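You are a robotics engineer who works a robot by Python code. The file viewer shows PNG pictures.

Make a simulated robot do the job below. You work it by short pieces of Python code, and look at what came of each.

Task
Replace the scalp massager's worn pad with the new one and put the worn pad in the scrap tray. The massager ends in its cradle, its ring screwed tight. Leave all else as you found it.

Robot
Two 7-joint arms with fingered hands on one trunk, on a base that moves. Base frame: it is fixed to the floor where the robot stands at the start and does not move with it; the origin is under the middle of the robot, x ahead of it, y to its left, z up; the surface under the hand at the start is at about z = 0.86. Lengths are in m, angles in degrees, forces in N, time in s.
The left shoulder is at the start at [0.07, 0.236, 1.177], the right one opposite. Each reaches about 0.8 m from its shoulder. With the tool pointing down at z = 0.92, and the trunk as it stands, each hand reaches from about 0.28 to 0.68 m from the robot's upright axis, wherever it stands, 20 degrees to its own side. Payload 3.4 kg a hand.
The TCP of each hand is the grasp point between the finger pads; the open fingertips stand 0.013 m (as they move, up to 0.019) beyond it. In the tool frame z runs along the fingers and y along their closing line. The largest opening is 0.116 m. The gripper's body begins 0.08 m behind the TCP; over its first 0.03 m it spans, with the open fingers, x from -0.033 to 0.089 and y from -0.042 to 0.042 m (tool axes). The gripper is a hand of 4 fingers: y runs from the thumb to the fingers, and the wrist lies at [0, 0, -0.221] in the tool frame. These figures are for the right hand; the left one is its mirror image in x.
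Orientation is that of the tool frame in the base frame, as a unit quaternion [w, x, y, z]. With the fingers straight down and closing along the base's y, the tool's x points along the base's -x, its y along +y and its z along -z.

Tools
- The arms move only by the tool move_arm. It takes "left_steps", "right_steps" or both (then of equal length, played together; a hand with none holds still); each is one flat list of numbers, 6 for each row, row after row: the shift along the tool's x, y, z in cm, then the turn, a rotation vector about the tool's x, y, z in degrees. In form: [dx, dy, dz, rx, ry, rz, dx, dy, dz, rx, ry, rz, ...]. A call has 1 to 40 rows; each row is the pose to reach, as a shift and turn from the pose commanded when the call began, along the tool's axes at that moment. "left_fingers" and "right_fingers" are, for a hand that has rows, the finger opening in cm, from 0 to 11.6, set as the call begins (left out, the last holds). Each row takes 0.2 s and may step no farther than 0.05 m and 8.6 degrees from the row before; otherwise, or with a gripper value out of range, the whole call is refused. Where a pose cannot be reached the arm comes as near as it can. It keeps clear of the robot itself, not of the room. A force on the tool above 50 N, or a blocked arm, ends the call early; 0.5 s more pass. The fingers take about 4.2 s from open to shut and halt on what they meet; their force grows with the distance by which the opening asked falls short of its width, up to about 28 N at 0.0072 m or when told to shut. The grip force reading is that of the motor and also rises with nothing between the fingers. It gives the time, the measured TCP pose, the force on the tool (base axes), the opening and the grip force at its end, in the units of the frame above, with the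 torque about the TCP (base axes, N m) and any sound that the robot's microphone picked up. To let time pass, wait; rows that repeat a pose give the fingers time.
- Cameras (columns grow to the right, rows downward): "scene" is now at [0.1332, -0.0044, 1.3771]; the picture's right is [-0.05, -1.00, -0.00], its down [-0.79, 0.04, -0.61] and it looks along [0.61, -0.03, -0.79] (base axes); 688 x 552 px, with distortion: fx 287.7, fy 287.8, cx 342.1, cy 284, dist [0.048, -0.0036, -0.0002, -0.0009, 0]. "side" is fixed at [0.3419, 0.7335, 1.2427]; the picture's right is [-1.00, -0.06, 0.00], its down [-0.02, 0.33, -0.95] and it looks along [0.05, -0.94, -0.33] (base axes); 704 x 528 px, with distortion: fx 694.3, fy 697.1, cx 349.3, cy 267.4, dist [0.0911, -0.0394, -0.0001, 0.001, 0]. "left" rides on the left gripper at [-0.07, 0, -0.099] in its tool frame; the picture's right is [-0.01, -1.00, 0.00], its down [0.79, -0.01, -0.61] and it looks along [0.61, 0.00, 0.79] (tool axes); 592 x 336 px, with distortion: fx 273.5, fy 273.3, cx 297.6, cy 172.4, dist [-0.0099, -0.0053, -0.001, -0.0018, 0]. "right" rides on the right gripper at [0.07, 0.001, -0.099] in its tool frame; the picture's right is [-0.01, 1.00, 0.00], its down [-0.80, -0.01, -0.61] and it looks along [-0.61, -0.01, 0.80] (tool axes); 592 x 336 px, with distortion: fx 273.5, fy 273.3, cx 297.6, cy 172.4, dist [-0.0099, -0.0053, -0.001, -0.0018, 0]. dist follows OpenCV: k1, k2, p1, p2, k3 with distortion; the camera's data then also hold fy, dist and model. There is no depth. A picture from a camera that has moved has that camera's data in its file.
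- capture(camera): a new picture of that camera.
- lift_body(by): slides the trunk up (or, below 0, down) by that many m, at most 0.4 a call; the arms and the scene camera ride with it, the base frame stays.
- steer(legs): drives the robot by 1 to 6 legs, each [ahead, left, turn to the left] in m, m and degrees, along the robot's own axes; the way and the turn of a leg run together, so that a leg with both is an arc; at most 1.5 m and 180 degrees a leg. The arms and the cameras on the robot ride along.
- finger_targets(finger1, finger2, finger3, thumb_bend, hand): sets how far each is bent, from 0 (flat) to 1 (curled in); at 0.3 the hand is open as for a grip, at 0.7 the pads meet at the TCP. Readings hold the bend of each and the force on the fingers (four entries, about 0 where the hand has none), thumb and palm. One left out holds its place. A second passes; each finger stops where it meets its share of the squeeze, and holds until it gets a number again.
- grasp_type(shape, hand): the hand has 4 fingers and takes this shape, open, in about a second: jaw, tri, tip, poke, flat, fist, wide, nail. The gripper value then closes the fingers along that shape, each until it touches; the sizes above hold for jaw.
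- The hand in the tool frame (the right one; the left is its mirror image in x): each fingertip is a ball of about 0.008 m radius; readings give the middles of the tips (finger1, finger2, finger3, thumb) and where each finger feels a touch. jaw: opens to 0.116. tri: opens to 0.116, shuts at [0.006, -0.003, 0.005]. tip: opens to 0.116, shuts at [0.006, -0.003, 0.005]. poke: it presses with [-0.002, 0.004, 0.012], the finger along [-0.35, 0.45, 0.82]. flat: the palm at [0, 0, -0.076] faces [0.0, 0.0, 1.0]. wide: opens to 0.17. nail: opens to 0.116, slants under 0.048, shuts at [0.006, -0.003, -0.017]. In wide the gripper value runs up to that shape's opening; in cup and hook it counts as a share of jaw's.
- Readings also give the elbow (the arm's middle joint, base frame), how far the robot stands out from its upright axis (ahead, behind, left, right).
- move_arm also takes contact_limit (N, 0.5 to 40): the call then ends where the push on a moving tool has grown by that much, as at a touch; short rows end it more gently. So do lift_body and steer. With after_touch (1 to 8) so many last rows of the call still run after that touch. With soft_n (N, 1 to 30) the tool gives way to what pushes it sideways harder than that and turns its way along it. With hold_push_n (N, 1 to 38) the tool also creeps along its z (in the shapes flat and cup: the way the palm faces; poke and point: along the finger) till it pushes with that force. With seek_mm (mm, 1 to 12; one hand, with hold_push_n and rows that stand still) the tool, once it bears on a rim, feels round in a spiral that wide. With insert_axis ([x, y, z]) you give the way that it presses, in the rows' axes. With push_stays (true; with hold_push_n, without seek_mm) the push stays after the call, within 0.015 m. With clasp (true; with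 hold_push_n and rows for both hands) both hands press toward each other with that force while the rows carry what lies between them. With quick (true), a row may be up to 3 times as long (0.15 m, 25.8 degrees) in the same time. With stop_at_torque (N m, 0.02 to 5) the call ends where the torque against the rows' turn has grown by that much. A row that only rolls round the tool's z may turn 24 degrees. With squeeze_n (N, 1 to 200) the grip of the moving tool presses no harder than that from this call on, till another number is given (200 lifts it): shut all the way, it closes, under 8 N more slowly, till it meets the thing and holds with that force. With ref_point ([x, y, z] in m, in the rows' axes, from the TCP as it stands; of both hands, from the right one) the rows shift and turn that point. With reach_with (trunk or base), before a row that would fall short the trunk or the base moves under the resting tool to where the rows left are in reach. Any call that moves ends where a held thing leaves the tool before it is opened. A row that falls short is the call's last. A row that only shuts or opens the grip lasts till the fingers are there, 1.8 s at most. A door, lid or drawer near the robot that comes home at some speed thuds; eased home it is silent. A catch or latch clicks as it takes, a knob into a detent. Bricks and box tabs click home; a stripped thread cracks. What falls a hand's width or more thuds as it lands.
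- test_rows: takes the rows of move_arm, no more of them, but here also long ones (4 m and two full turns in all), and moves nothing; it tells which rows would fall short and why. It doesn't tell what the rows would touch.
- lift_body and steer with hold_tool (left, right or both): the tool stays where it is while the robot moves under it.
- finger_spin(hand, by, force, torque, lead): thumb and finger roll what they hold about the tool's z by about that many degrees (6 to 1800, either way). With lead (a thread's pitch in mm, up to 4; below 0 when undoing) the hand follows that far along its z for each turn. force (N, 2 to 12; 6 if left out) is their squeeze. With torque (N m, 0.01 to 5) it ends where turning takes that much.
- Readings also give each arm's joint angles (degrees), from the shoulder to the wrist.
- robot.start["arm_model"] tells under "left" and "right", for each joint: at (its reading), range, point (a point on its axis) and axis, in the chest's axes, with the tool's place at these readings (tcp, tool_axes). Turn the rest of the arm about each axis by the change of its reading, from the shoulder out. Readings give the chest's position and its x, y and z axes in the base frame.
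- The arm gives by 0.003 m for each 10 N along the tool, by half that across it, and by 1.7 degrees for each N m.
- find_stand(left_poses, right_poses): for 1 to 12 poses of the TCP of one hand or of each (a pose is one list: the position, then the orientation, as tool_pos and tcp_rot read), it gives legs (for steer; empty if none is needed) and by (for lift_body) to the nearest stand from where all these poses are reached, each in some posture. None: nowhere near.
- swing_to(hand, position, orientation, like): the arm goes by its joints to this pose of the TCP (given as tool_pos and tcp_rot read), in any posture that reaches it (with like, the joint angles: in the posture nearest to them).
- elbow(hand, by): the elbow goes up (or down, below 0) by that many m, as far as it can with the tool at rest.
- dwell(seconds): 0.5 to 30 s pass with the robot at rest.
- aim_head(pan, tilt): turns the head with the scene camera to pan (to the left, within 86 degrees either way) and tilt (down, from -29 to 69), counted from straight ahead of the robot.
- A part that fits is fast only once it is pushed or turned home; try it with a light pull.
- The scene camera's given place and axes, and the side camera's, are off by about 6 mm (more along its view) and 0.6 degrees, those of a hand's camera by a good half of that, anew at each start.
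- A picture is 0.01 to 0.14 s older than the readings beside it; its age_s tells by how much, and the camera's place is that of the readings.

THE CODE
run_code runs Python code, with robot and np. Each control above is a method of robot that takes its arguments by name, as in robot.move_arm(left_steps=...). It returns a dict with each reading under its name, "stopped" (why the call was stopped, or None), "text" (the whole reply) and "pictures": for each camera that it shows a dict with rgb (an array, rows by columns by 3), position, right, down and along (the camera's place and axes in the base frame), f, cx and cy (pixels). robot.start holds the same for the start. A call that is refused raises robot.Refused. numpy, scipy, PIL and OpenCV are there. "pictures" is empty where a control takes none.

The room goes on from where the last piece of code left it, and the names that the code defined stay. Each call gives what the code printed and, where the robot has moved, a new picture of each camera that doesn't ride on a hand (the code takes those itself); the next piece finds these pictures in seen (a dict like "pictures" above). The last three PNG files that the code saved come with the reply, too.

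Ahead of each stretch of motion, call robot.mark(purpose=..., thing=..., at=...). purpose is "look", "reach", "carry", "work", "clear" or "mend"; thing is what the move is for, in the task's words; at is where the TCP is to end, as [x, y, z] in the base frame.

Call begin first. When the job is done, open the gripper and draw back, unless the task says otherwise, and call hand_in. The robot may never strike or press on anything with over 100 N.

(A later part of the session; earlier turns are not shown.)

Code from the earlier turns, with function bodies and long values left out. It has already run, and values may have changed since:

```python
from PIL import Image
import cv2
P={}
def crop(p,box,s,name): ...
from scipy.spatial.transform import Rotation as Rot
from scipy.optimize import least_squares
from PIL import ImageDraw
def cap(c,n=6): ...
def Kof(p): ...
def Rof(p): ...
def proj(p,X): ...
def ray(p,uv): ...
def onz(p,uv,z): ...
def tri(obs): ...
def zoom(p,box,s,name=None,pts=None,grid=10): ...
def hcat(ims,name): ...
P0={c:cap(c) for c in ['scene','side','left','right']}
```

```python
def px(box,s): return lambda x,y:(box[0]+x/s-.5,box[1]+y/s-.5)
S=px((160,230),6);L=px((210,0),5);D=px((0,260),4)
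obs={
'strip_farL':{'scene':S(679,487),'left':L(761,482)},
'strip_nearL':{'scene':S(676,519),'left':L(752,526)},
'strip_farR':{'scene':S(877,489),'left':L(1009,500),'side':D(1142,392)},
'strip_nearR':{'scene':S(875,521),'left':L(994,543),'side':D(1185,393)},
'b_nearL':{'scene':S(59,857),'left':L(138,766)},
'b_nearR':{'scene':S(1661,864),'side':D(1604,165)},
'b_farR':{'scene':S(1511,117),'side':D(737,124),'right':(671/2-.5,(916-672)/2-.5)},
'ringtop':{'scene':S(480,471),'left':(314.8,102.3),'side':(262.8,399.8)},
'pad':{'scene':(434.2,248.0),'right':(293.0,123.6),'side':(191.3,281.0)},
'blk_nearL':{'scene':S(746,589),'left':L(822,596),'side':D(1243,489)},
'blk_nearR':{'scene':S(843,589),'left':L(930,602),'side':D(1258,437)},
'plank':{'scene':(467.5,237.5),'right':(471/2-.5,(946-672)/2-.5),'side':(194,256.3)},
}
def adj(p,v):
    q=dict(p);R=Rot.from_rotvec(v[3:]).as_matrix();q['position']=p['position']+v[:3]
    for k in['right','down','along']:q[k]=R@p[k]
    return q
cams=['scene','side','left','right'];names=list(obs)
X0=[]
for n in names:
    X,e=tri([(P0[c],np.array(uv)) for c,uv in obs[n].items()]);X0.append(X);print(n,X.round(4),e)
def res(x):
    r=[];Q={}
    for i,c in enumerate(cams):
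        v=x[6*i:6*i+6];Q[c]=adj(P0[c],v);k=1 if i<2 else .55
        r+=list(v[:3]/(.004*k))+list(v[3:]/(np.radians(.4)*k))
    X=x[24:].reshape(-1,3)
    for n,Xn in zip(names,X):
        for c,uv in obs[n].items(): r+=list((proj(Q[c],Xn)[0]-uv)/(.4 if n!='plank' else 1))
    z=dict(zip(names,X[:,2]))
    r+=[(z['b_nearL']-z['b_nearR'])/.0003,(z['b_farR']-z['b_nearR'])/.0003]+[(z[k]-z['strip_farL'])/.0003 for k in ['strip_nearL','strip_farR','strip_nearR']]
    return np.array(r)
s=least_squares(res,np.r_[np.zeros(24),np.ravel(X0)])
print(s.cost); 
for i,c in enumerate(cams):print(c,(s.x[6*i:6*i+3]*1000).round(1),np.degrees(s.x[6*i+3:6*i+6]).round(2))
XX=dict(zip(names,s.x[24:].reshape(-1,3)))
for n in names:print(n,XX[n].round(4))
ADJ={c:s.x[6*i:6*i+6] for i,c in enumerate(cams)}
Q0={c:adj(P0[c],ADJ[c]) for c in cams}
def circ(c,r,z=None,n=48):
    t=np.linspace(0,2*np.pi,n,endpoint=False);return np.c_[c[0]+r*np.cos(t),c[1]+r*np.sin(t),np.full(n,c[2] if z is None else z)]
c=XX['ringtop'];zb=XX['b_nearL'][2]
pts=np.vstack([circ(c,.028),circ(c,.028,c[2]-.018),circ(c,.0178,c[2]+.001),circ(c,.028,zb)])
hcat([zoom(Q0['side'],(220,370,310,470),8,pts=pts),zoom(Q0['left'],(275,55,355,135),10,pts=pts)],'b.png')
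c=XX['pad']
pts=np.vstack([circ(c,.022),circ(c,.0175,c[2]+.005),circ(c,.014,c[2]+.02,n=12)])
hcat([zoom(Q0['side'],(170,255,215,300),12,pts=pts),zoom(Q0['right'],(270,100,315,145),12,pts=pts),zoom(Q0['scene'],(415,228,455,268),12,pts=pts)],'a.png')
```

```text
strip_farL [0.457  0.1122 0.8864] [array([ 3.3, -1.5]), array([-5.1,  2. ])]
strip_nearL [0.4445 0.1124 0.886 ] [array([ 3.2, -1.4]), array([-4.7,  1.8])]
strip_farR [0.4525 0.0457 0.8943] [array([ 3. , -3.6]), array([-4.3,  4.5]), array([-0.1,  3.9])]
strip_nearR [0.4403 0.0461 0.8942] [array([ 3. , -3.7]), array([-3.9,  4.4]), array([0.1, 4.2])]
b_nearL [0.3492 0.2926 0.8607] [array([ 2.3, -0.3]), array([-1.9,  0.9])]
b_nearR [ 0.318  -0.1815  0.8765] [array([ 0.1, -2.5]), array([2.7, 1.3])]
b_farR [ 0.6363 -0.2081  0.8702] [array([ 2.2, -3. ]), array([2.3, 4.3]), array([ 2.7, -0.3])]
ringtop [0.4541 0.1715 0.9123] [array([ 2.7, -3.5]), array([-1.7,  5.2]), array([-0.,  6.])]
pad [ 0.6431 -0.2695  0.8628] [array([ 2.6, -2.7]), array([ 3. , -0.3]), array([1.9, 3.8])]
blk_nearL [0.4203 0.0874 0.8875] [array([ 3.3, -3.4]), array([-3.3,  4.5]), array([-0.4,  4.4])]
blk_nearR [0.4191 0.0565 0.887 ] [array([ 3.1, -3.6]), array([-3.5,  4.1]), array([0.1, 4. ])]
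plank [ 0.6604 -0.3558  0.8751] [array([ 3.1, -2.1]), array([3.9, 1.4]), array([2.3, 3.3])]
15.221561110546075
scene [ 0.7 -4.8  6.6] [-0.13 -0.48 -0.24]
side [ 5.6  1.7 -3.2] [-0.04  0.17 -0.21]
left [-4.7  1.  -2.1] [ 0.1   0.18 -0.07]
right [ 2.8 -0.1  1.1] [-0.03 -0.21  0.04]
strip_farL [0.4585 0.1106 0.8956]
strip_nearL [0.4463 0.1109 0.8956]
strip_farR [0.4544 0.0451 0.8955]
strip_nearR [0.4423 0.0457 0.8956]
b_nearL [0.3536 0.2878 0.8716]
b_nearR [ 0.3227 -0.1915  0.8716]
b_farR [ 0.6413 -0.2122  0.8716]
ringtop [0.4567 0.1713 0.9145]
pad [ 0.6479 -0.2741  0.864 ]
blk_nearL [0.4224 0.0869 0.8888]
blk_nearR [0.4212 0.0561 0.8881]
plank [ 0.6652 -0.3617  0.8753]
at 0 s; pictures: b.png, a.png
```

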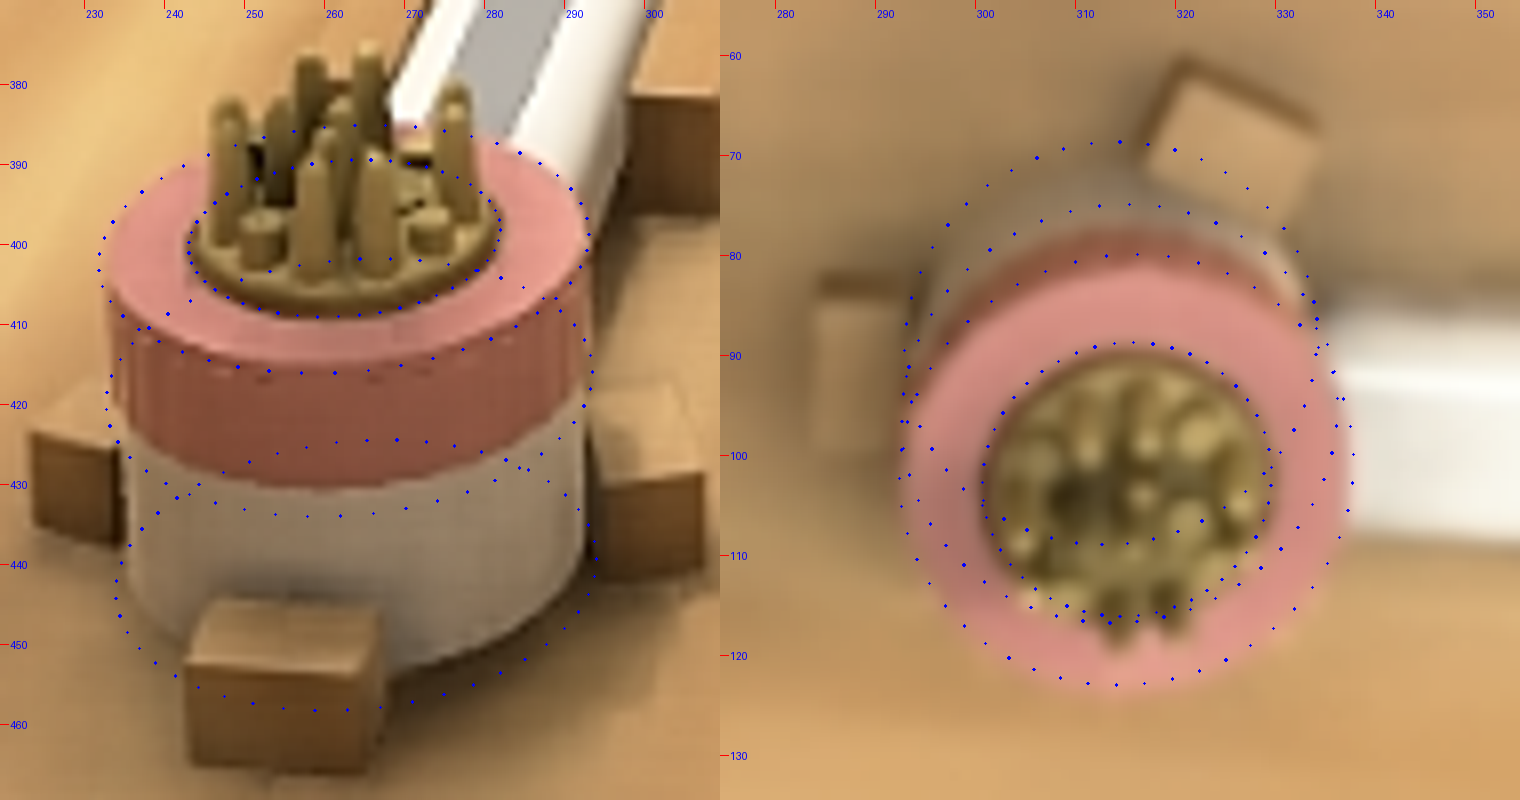

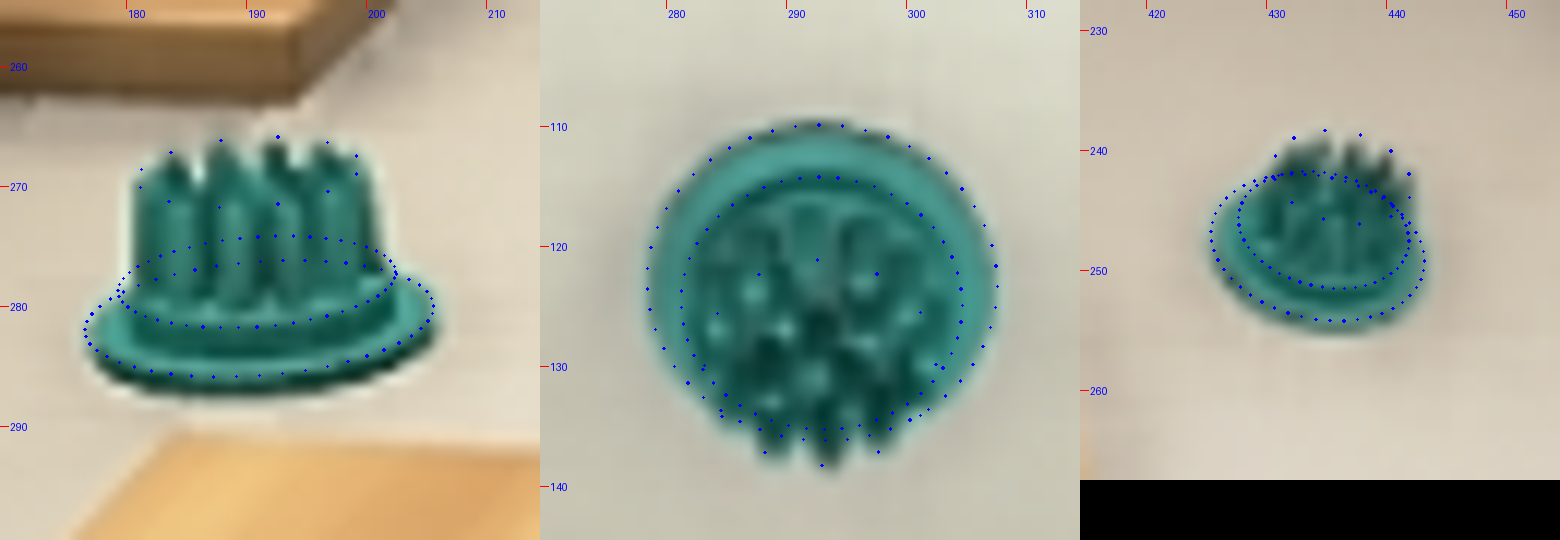

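```python
from scipy.interpolate import CubicSpline, PchipInterpolator
from scipy.spatial.transform import Slerp
ST={'r':robot.start}
def qR(q): return Rot.from_quat([q[1],q[2],q[3],q[0]])
RD=Rot.from_quat([0,1,0,0])
def Ry(yaw): return Rot.from_euler('z',yaw,degrees=True)*RD
def pose(h): r=ST['r']; return np.array(r[h+'_tool_pos']),qR(r[h+'_tcp_rot'])
def yawof(h):
    M=(pose(h)[1]*RD.inv()).as_matrix(); return np.degrees(np.arctan2(M[1,0],M[0,0]))
def tips(h):
    p,R=pose(h); return p+R.apply(np.array(ST['r'][h+'_fingertips']))
def show(r,hs=('left',)):
    ST['r']=r
    print('t',r['time'],'stopped',r['stopped'])
    for h in hs:
        print(h,'yaw %.1f'%yawof(h),'zaxis',pose(h)[1].apply([0,0,1]).round(4))
        for k in r:
            if k.startswith(h+'_') and k not in(h+'_tcp_rot',):print('  ',k,r[k])
    for k in r:
        if k not in robot.start and not k.startswith(('left_','right_')):print('  *',k,r[k])
def prof(n,a=.25):
    t=np.linspace(0,1,2001);v=np.clip(np.minimum(t,1-t)/a,0,1);s=np.cumsum(v);s/=s[-1]
    return np.interp(np.arange(1,n+1)/n,t,s)
def torows(h,ps,Rs,base=None):
    p0,R0=base or pose(h)
    return np.array([np.r_[R0.inv().apply(p-p0)*100,np.degrees((R0.inv()*R).as_rotvec())] for p,R in zip(ps,Rs)])
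def path(h,ctrl,R1,n=None,step=.035,ang=8.0,base=None):
    # Bezier curve through control points, eased
    p0,R0=base or pose(h);C=np.array([p0]+[np.array(c,float) for c in ctrl]);m=len(C)-1
    from math import comb
    t=np.linspace(0,1,400);B=sum(comb(m,i)*(t**i*(1-t)**(m-i))[:,None]*C[i] for i in range(m+1))
    Lc=np.r_[0,np.cumsum(np.linalg.norm(np.diff(B,axis=0),axis=1))]
    A=np.degrees((R0.inv()*R1).magnitude())
    if n is None:n=int(max(3,np.ceil(max(Lc[-1]/step,A/ang)/.75)))
    s=prof(n);ps=np.array([np.interp(s*Lc[-1],Lc,B[:,k]) for k in range(3)]).T
    Rs=Slerp([0,1],Rot.concatenate([R0,R1]))(np.clip(s,0,1))
    return torows(h,ps,Rs,(p0,R0))
def fl(a): return [float(x) for x in np.ravel(a)]
ring=XX['ringtop'].copy()
tgt=[ring[0],ring[1],0.962]
rows=path('left',[[ring[0],ring[1],1.05],tgt],Ry(-105))
t=robot.test_rows(left_steps=fl(rows));print(len(rows),t['text'] if isinstance(t,dict) else t)
```

```text
18 every row is in reach
left fingertips at the last pose, as now bent (base frame): [[0.513, 0.137, 0.958], [0.523, 0.174, 0.958], [0.395, 0.208, 0.958], [0.386, 0.171, 0.958]]
at 0 s; pictures: scene, side
```

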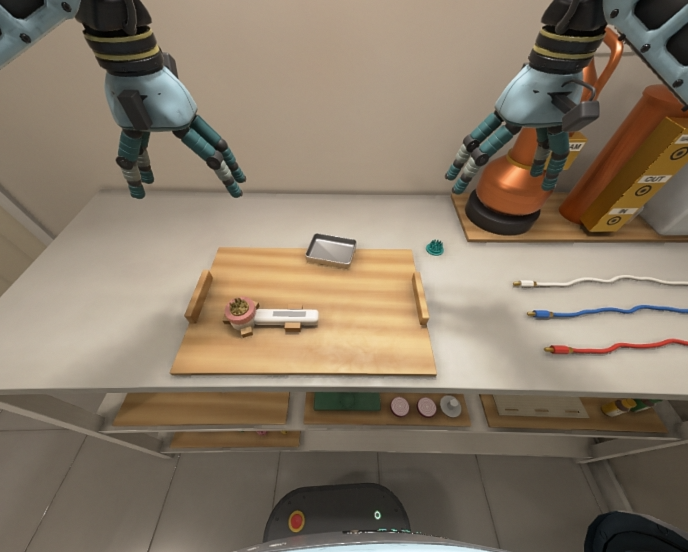

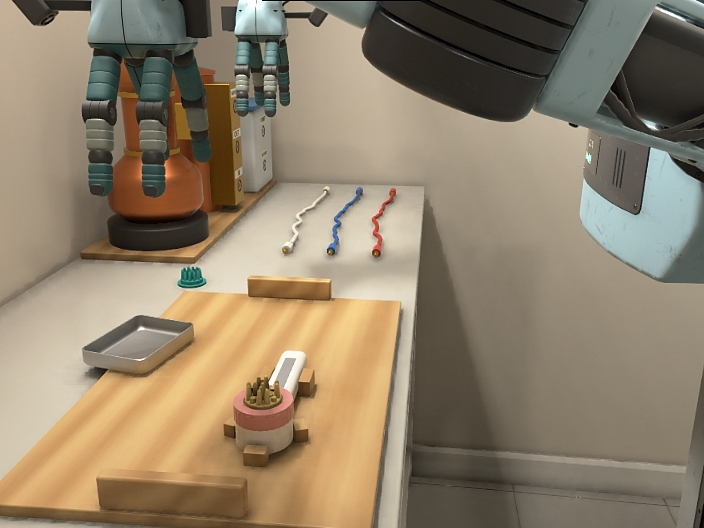

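```python
robot.mark(purpose='reach',thing="massager's ring",at=[float(ring[0]),float(ring[1]),0.917])
r=robot.move_arm(left_steps=fl(rows),left_fingers=7.0);show(r)
P1={c:cap(c) for c in ['scene','side','left']};R1=r
Qs=adj(P1['side'],ADJ['side'])
pts=np.vstack([circ(ring,.0275),tips('left')])
zoom(P1['left'],(0,0,592,336),3,'a.png',pts=pts,grid=20)
zoom(Qs,(170,250,360,480),5,'b.png',pts=pts)
```

```text
t 4.5 stopped None
left yaw -104.7 zaxis [-9.0e-04  4.4e-03 -1.0e+00]
   left_tool_pos [0.4543, 0.173, 0.9637]
   left_contact_force [0.0, -0.2, -0.5]
   left_moment [0.02, -0.02, -0.02]
   left_width 0.0706
   left_grip_force 0.1
   left_shape jaw
   left_bend [0.46, 0.46, 0.46, 0.46]
   left_finger forces [0.0, 0.0, 0.0, 0.0, 0.0, 0.0]
   left_fingertips [[-0.0183, 0.0423, 0.0054], [0.0188, 0.0419, 0.0059], [0.019, -0.043, 0.0052], [-0.0192, -0.0437, 0.0051]]
   left_joint angles [93.6, 47.9, -92.6, 107.7, -87.8, 89.5, -135.0]
   left_elbow [0.2734, 0.4205, 1.1884]
  * left joints allow a turn about the tool's z of [30.0, -310.0]
at 5 s; pictures: scene, side, a.png, b.png
```

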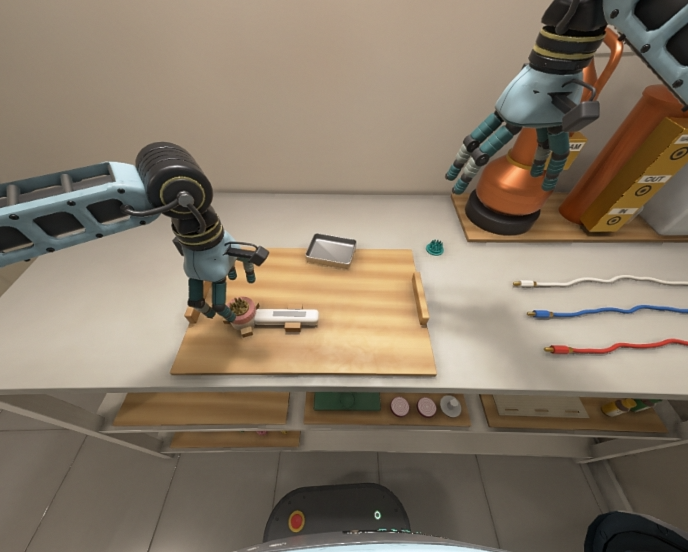

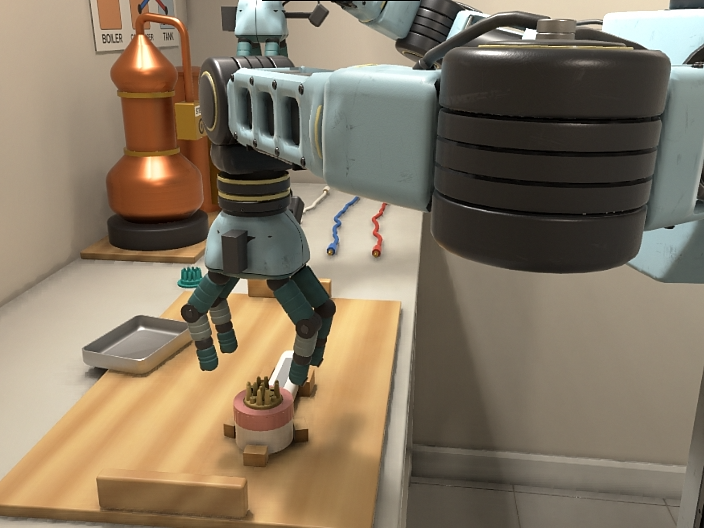

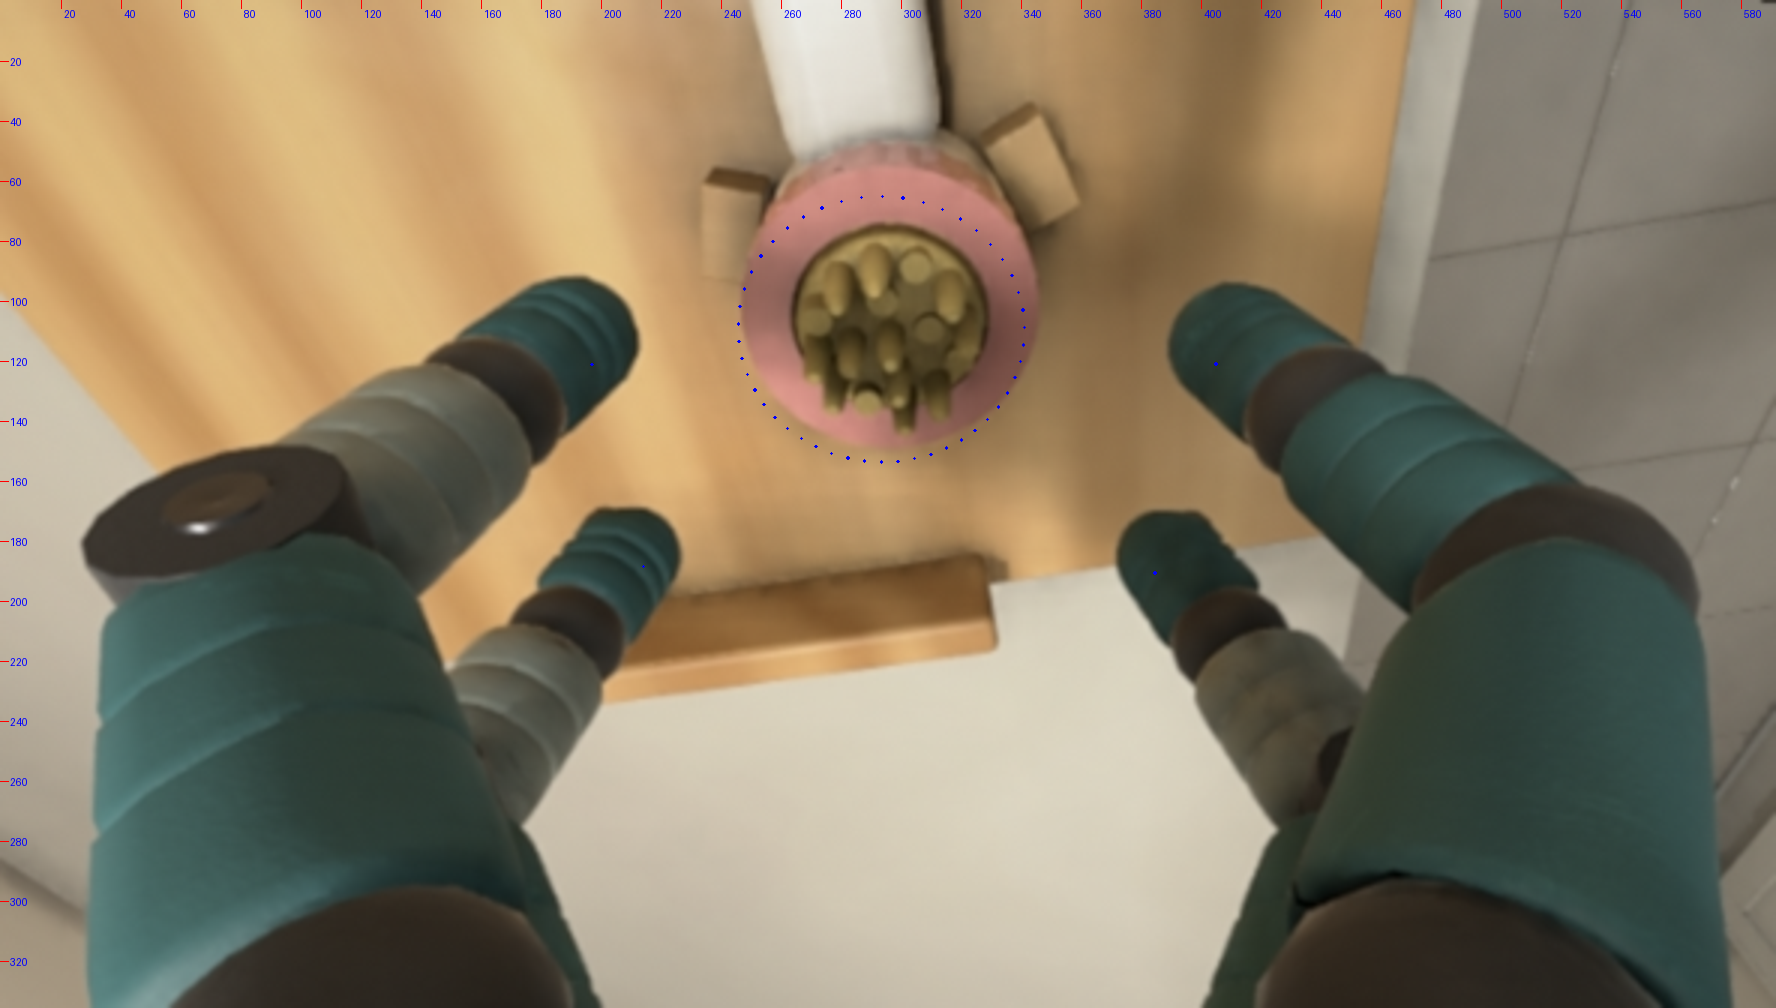

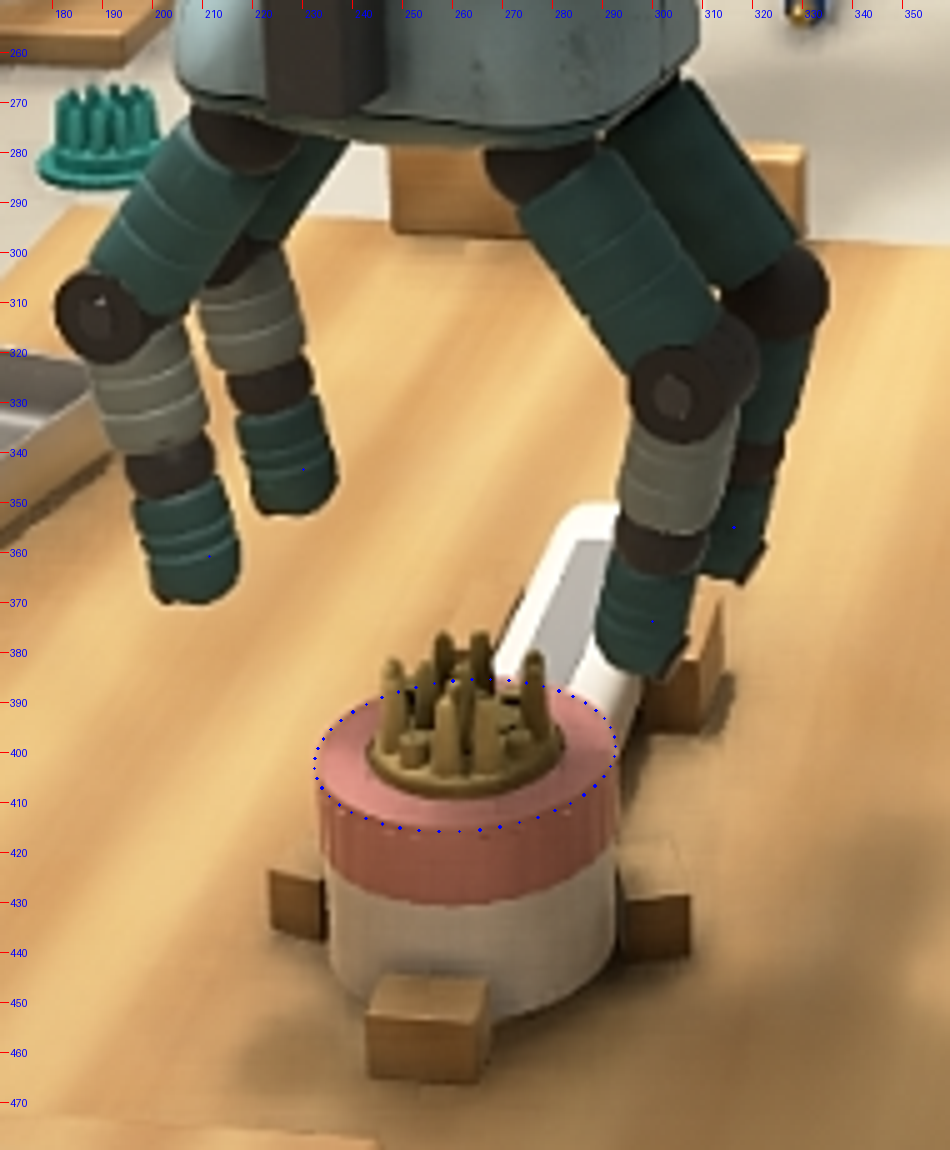

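```python
zoom(P1['left'],(220,20,380,170),8,'a.png',grid=10)
Qc=adj(P1['scene'],ADJ['scene'])
zoom(Qc,(170,240,290,345),10,'b.png',pts=np.vstack([circ(ring,.0275),tips('left')]))
print({k:v for k,v in P1['scene'].items() if k!='rgb'})
print({k:v for k,v in P1['left'].items() if k!='rgb'})
r=robot.capture(camera='left');print(r['text'])
```

```text
{'position': array([ 0.1329, -0.0043,  1.3771]), 'right': array([-0.0524, -0.9986,  0.    ]), 'down': array([-0.7883,  0.0414, -0.6139]), 'along': array([ 0.6131, -0.0322, -0.7894]), 'f': 287.7, 'cx': 342.1, 'cy': 284.0, 'fy': 287.8, 'dist': array([ 0.048 , -0.0036, -0.0002, -0.0009,  0.    ]), 'model': 'radial', 'age_s': 0.116}
{'position': array([0.4378, 0.1044, 1.0609]), 'right': array([-0.9693,  0.2457,  0.0035]), 'down': array([0.197 , 0.7686, 0.6086]), 'along': array([ 0.1469,  0.5906, -0.7935]), 'f': 273.5, 'cx': 297.6, 'cy': 172.4, 'fy': 273.3, 'dist': array([-0.0099, -0.0053, -0.001 , -0.0018,  0.    ]), 'model': 'radial', 'age_s': 0.096}
taken
at 5 s; pictures: a.png, b.png
```

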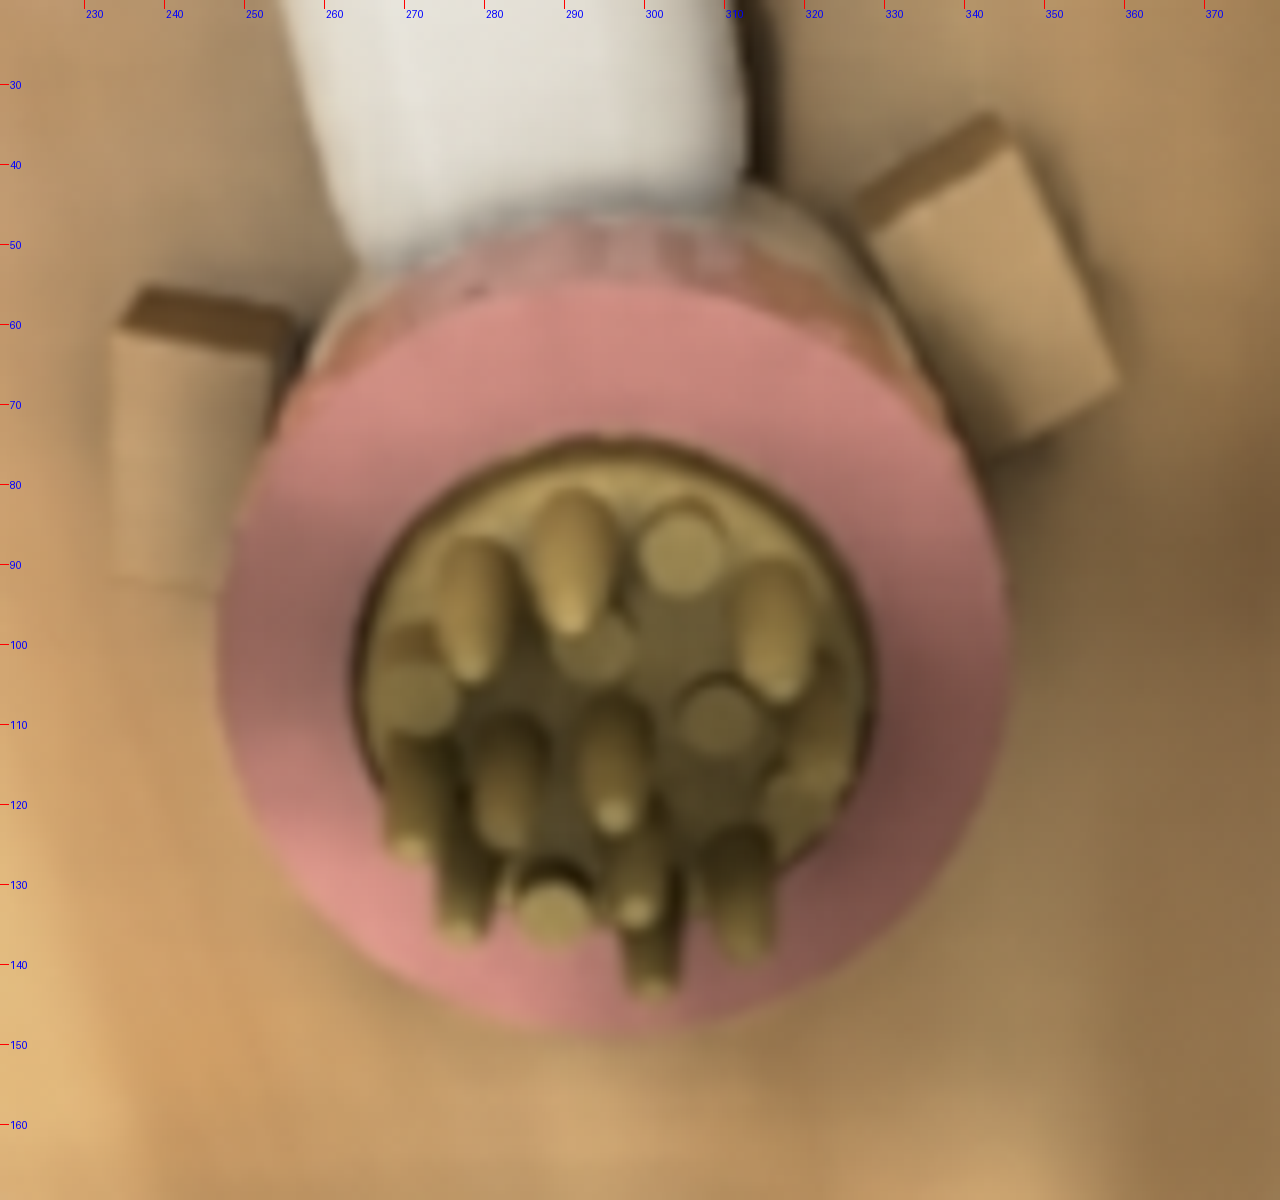

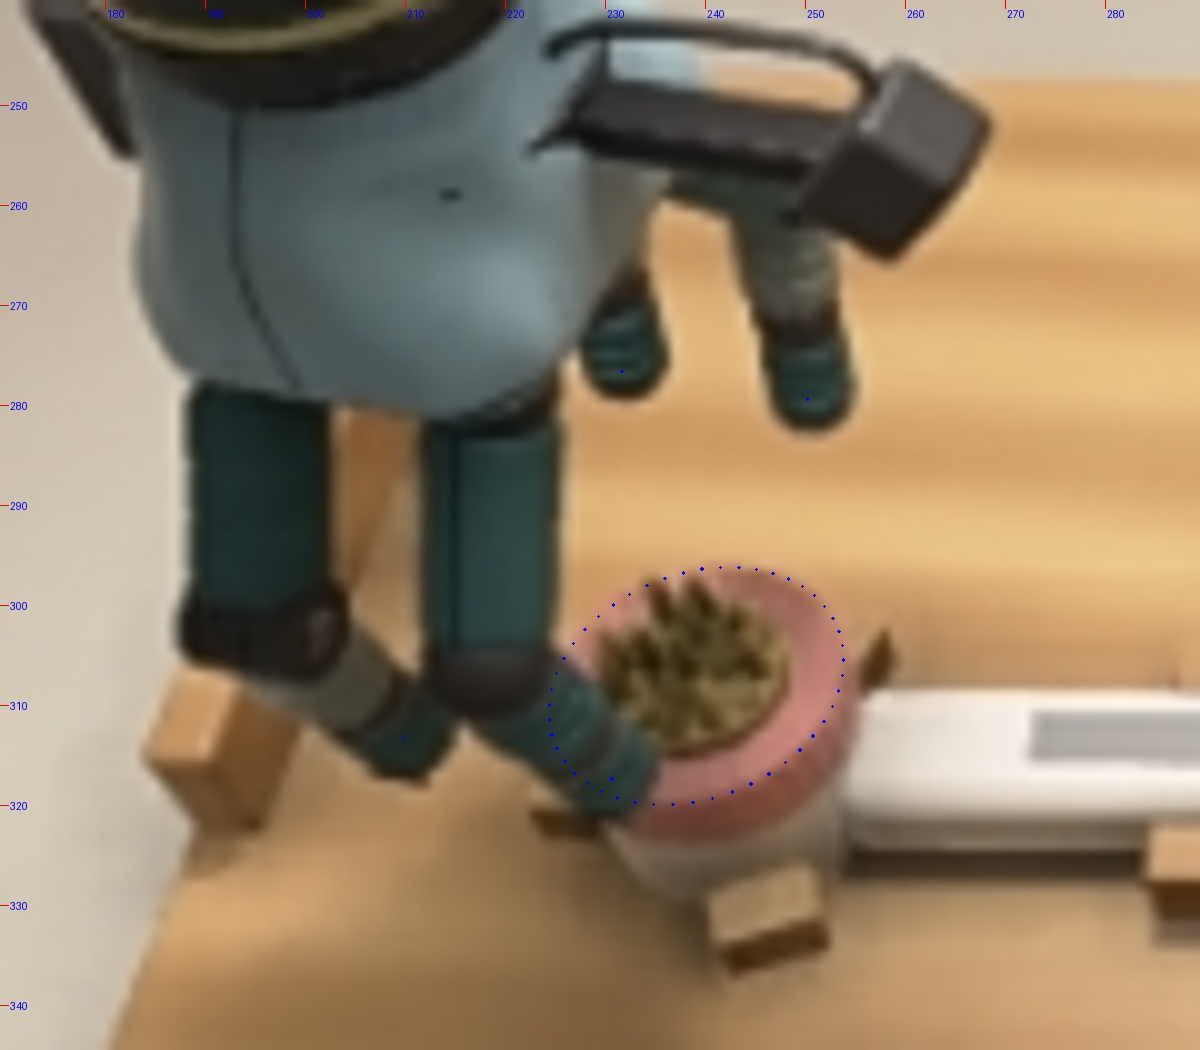

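```python
def adjc(p,v):
    M=Rof(p).T;q=dict(p);q['position']=p['position']+M@v[:3];M2=M@Rot.from_rotvec(v[3:]).as_matrix()
    q['right'],q['down'],q['along']=M2.T;return q
A=px((220,20),8);B=px((0,0),3);E=px((170,250),5);F=px((170,240),10);G=px((220,370),8);H=lambda x,y:px((275,55),10)(x-720,y)
V={'scene':('scene',P0['scene']),'side':('side',P0['side']),'left':('left',P0['left']),'right':('right',P0['right']),'l1':('left',P1['left'])}
obs.pop('ringtop',None)
obs['k1']={'l1':A(1013,143),'scene':S(555,613),'side':G(667,384)}
obs['k2']={'l1':A(1123,383),'scene':S(490,627),'side':G(703,471)}
obs['k3']={'l1':A(114,329),'left':H(1323,135),'scene':S(592,436)}
obs['k4']={'l1':A(108,579),'left':H(1183,76),'side':G(28,431)}
obs['k5']={'l1':A(270,356),'left':H(1282,232)}
T1=tips('left')
known=[('side',T1[0],E(294,472),1.),('side',T1[1],E(196,560),1.),('side',T1[2],E(640,628),1.),
 ('scene',T1[0],F(810,392),.7),('scene',T1[1],F(625,362),.7),('scene',T1[2],F(412,736),.7),('scene',T1[3],F(617,776),.7),
 ('l1',T1[0],B(578,338),4),('l1',T1[3],B(1229,343),4),('l1',T1[1],B(631,556),3),('l1',T1[2],B(1167,560),3)]
edges={'l1':[A(216,640),A(1009,640),A(600,281),A(620,1038),A(400,338),A(820,331),A(300,905),A(900,925),A(440,1004),A(240,520),A(983,520)],
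 'side':[G(106,262),G(590,222),G(330,364),G(200,347),G(480,328),G(520,152),G(150,190),G(410,121)],
 'left':[H(903,490),H(1350,480),H(1130,267),H(1120,697),H(980,325),H(1280,325),H(960,630),H(1280,635)]}
cams=['scene','side','left','right']
def solve(verbose=True):
    names=list(obs);vs=[v for v in V if V[v][0] in('left','right')]
    X0=[tri([(V[c][1],np.array(uv)) for c,uv in obs[n].items()])[0] for n in names]
    def unpack(x):
        M={c:x[6*i:6*i+6] for i,c in enumerate(cams)};o=24
        W={v:x[o+6*i:o+6*i+6] for i,v in enumerate(vs)};o+=6*len(vs)
        return M,W,x[o:o+4],x[o+4:].reshape(-1,3)
    def res(x):
        M,W,rg,X=unpack(x);r=[]
        for i,c in enumerate(cams):
            k=1 if i<2 else .55
            r+=list(M[c][:3]/(np.array([.0035,.0035,.006])*k))+list(M[c][3:]/(np.radians(.4)*k))
        for v in vs:r+=list(W[v][:3]/.0007)+list(W[v][3:]/np.radians(.15))
        Q={v:adjc(V[v][1],M[V[v][0]]+W.get(v,0)) for v in V}
        for n,Xn in zip(names,X):
            for c,uv in obs[n].items(): r+=list((proj(Q[c],Xn)[0]-uv)/(.45 if n!='plank' else 1.5))
        for v,Xk,uv,sg in known:r+=list((proj(Q[v],Xk)[0]-uv)/sg)
        for v,es in edges.items():
            for uv in es:
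                Y=onz(Q[v],uv,rg[2]);r.append((np.linalg.norm(Y[:2]-rg[:2])-rg[3])/.0005)
        z=dict(zip(names,X[:,2]))
        r+=[(z['b_nearL']-z['b_nearR'])/.0003,(z['b_farR']-z['b_nearR'])/.0003]+[(z[k]-z['strip_farL'])/.0003 for k in ['strip_nearL','strip_farR','strip_nearR']]+[(z[k]-z['k1'])/.0003 for k in['k2','k3','k4','k5']]
        return np.array(r)
    s=least_squares(res,np.r_[np.zeros(24+6*len(vs)),ring,.028,np.ravel(X0)],loss='soft_l1',f_scale=1.5,x_scale=.001)
    M,W,rg,X=unpack(s.x)
    sd=np.sqrt(np.diag(np.linalg.inv(s.jac.T@s.jac)))
    print('cost',s.cost,'ring',rg.round(4),unpack(sd)[2].round(4))
    for c in cams:print(c,(M[c][:3]*1000).round(1),np.degrees(M[c][3:]).round(2))
    for c in vs:print(' ',c,(W[c][:3]*1000).round(1),np.degrees(W[c][3:]).round(2))
    XX=dict(zip(names,X))
    if verbose:
        for n in names:print(n,XX[n].round(4))
    return M,W,rg,XX
M,W,rg,XX=solve()
```

```text
cost 22.427328648956834 ring [0.4547 0.1711 0.9161 0.0274] [0.0004 0.0005 0.0006 0.0002]
scene [ 2.1 -3.4 -4.3] [0.54 0.4  0.06]
side [-1.   0.4 -0.8] [-0.17  0.04 -0.02]
left [0.2 1.6 7.1] [-0.22 -0.17  0.07]
right [0.1 1.9 1.1] [-0.17  0.01 -0.01]
  left [-0.2  0.2  0.4] [-0.1  -0.11  0.08]
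  right [0.  0.2 0. ] [-0.07  0.01 -0.  ]
  l1 [ 0.3 -0.  -0.2] [ 0.    0.03 -0.05]
strip_farL [0.4571 0.1109 0.8962]
strip_nearL [0.4451 0.1113 0.8962]
strip_farR [0.4529 0.0459 0.8961]
strip_nearR [0.4408 0.0465 0.8962]
b_nearL [0.3528 0.2876 0.8714]
b_nearR [ 0.3219 -0.1905  0.8714]
b_farR [ 0.6409 -0.2118  0.8714]
pad [ 0.6477 -0.2738  0.8635]
blk_nearL [0.4209 0.0874 0.8894]
blk_nearR [0.4198 0.0568 0.8887]
plank [ 0.6653 -0.3615  0.8746]
k1 [0.4199 0.1501 0.8851]
k2 [0.4141 0.169  0.8852]
k3 [0.4875 0.1463 0.885 ]
k4 [0.4952 0.1643 0.8852]
k5 [0.4765 0.151  0.8852]
at 5 s; pictures: none, as the robot has not moved
```

```python
ring=rg[:3].copy()
def rel(h,d,dyaw=0,n=None,step=.02,ang=8,ease=True):
    # world shift d and turn about the vertical, for a tool that points down
    R0=Ry(yawof(h));dt=R0.inv().apply(np.array(d,float))*100
    if n is None:n=int(max(2,np.ceil(max(np.linalg.norm(d)/step,abs(dyaw)/ang)/.75)))
    s=prof(n) if ease else np.arange(1,n+1)/n
    return np.array([np.r_[dt*k,0,0,-dyaw*k] for k in s])
def look(h='left',c=None,box=(170,300,360,480),extra=None):
    Pn={k:cap(k,4) for k in ['side',h]}
    pts=np.vstack([circ(ring,.0274),tips(h)]+([extra] if extra is not None else []))
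    zoom(adjc(Pn[h],M[h]),(100,0,500,300),3,'a.png',pts=pts,grid=20)
    zoom(adjc(Pn['side'],M['side']),box,6,'b.png',pts=pts)
    return Pn
tg=np.array([ring[0],ring[1],0.914])
robot.mark(purpose='reach',thing="massager's ring",at=fl(tg))
r=robot.move_arm(left_steps=fl(rel('left',tg-pose('left')[0],-25,n=6)));show(r)
P2=look()
```

```text
t 6.1 stopped None
left yaw -129.9 zaxis [-0.0027  0.001  -1.    ]
   left_tool_pos [0.4555, 0.1716, 0.9147]
   left_contact_force [-0.5, -0.6, -0.3]
   left_moment [-0.01, 0.0, -0.01]
   left_width 0.0706
   left_grip_force 0.1
   left_shape jaw
   left_bend [0.46, 0.46, 0.46, 0.46]
   left_finger forces [0.1, 0.0, 0.0, 0.1, 0.1, 0.0]
   left_fingertips [[-0.0183, 0.0423, 0.0054], [0.0188, 0.0419, 0.0059], [0.019, -0.043, 0.0052], [-0.0192, -0.0437, 0.0051]]
   left_joint angles [88.5, 47.1, -95.1, 106.8, -92.8, 84.4, -160.1]
   left_elbow [0.2777, 0.4161, 1.1701]
  * left joints allow a turn about the tool's z of [10.0, -330.0]
at 6 s; pictures: scene, side, a.png, b.png
```

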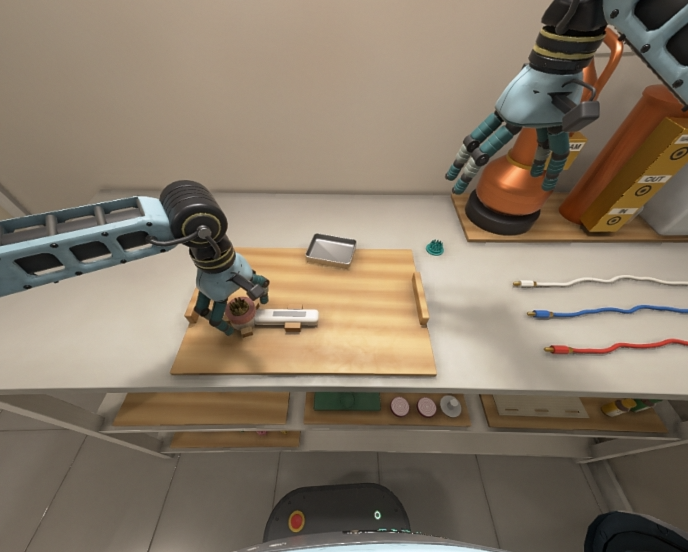

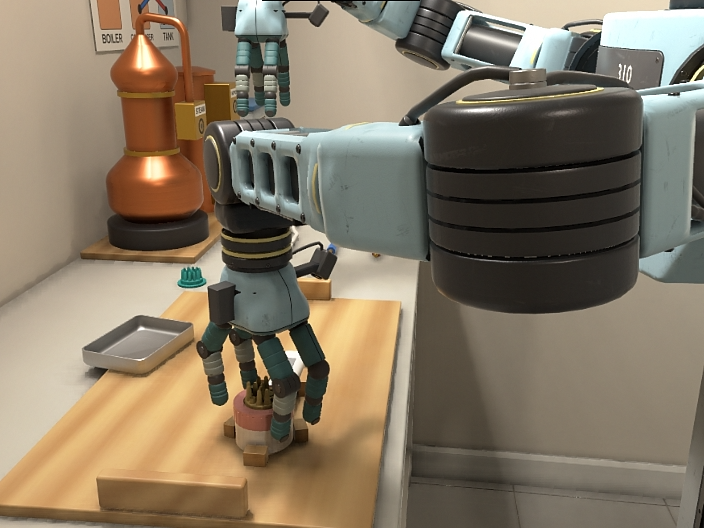

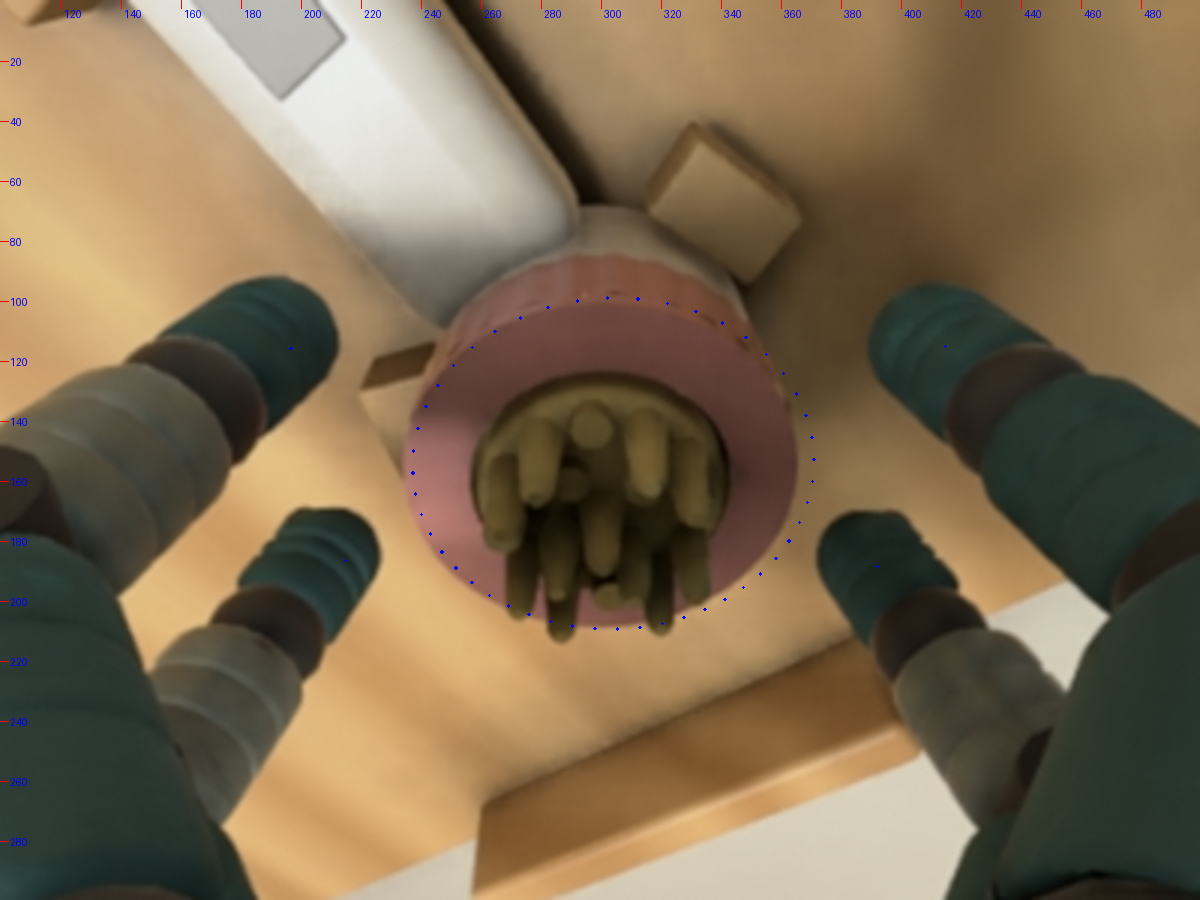

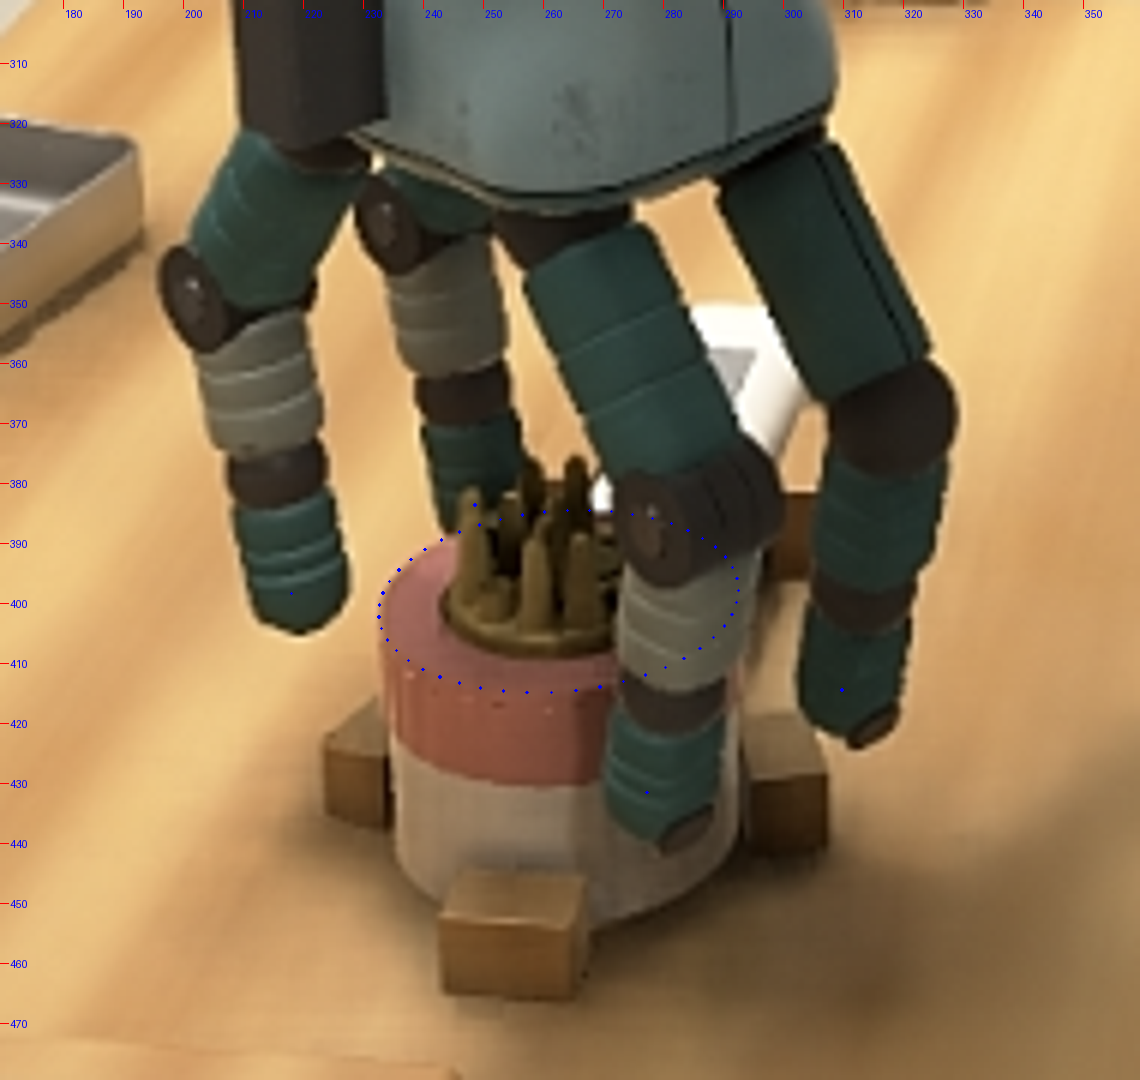

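```python
r=robot.move_arm(left_steps=[0]*6,left_fingers=3.0,squeeze_n=22);show(r)
P3=look()
```

```text
t 7.4 stopped None
left yaw -129.9 zaxis [-0.0035  0.0028 -1.    ]
   left_tool_pos [0.4545, 0.1698, 0.9134]
   left_contact_force [0.2, 0.7, 0.6]
   left_mean force [0.06, 0.06, -0.15]
   left_moment [0.07, 0.01, -0.01]
   left_width 0.0383
   left_grip_force 15.4
   left_shape jaw
   left_bend [0.58, 0.57, 0.57, 0.57]
   left_finger forces [14.4, 15.0, 14.5, 0.1, 13.0, 0.0]
   left_fingertips [[-0.0199, 0.0247, 0.0039], [0.0189, 0.0273, 0.0042], [0.0192, -0.0271, 0.004], [-0.0198, -0.0251, 0.0031]]
   left_touch [[-0.0155, 0.0219, 0.0039], [0.0153, 0.0232, 0.0039], [0.0164, -0.023, 0.0033], [-0.017, -0.02, 0.0039]]
   left_joint angles [88.4, 47.1, -95.2, 106.9, -92.9, 84.4, -160.0]
   left_elbow [0.2777, 0.4161, 1.1701]
  * left joints allow a turn about the tool's z of [10.0, -330.0]
at 7 s; pictures: scene, side, a.png, b.png
```

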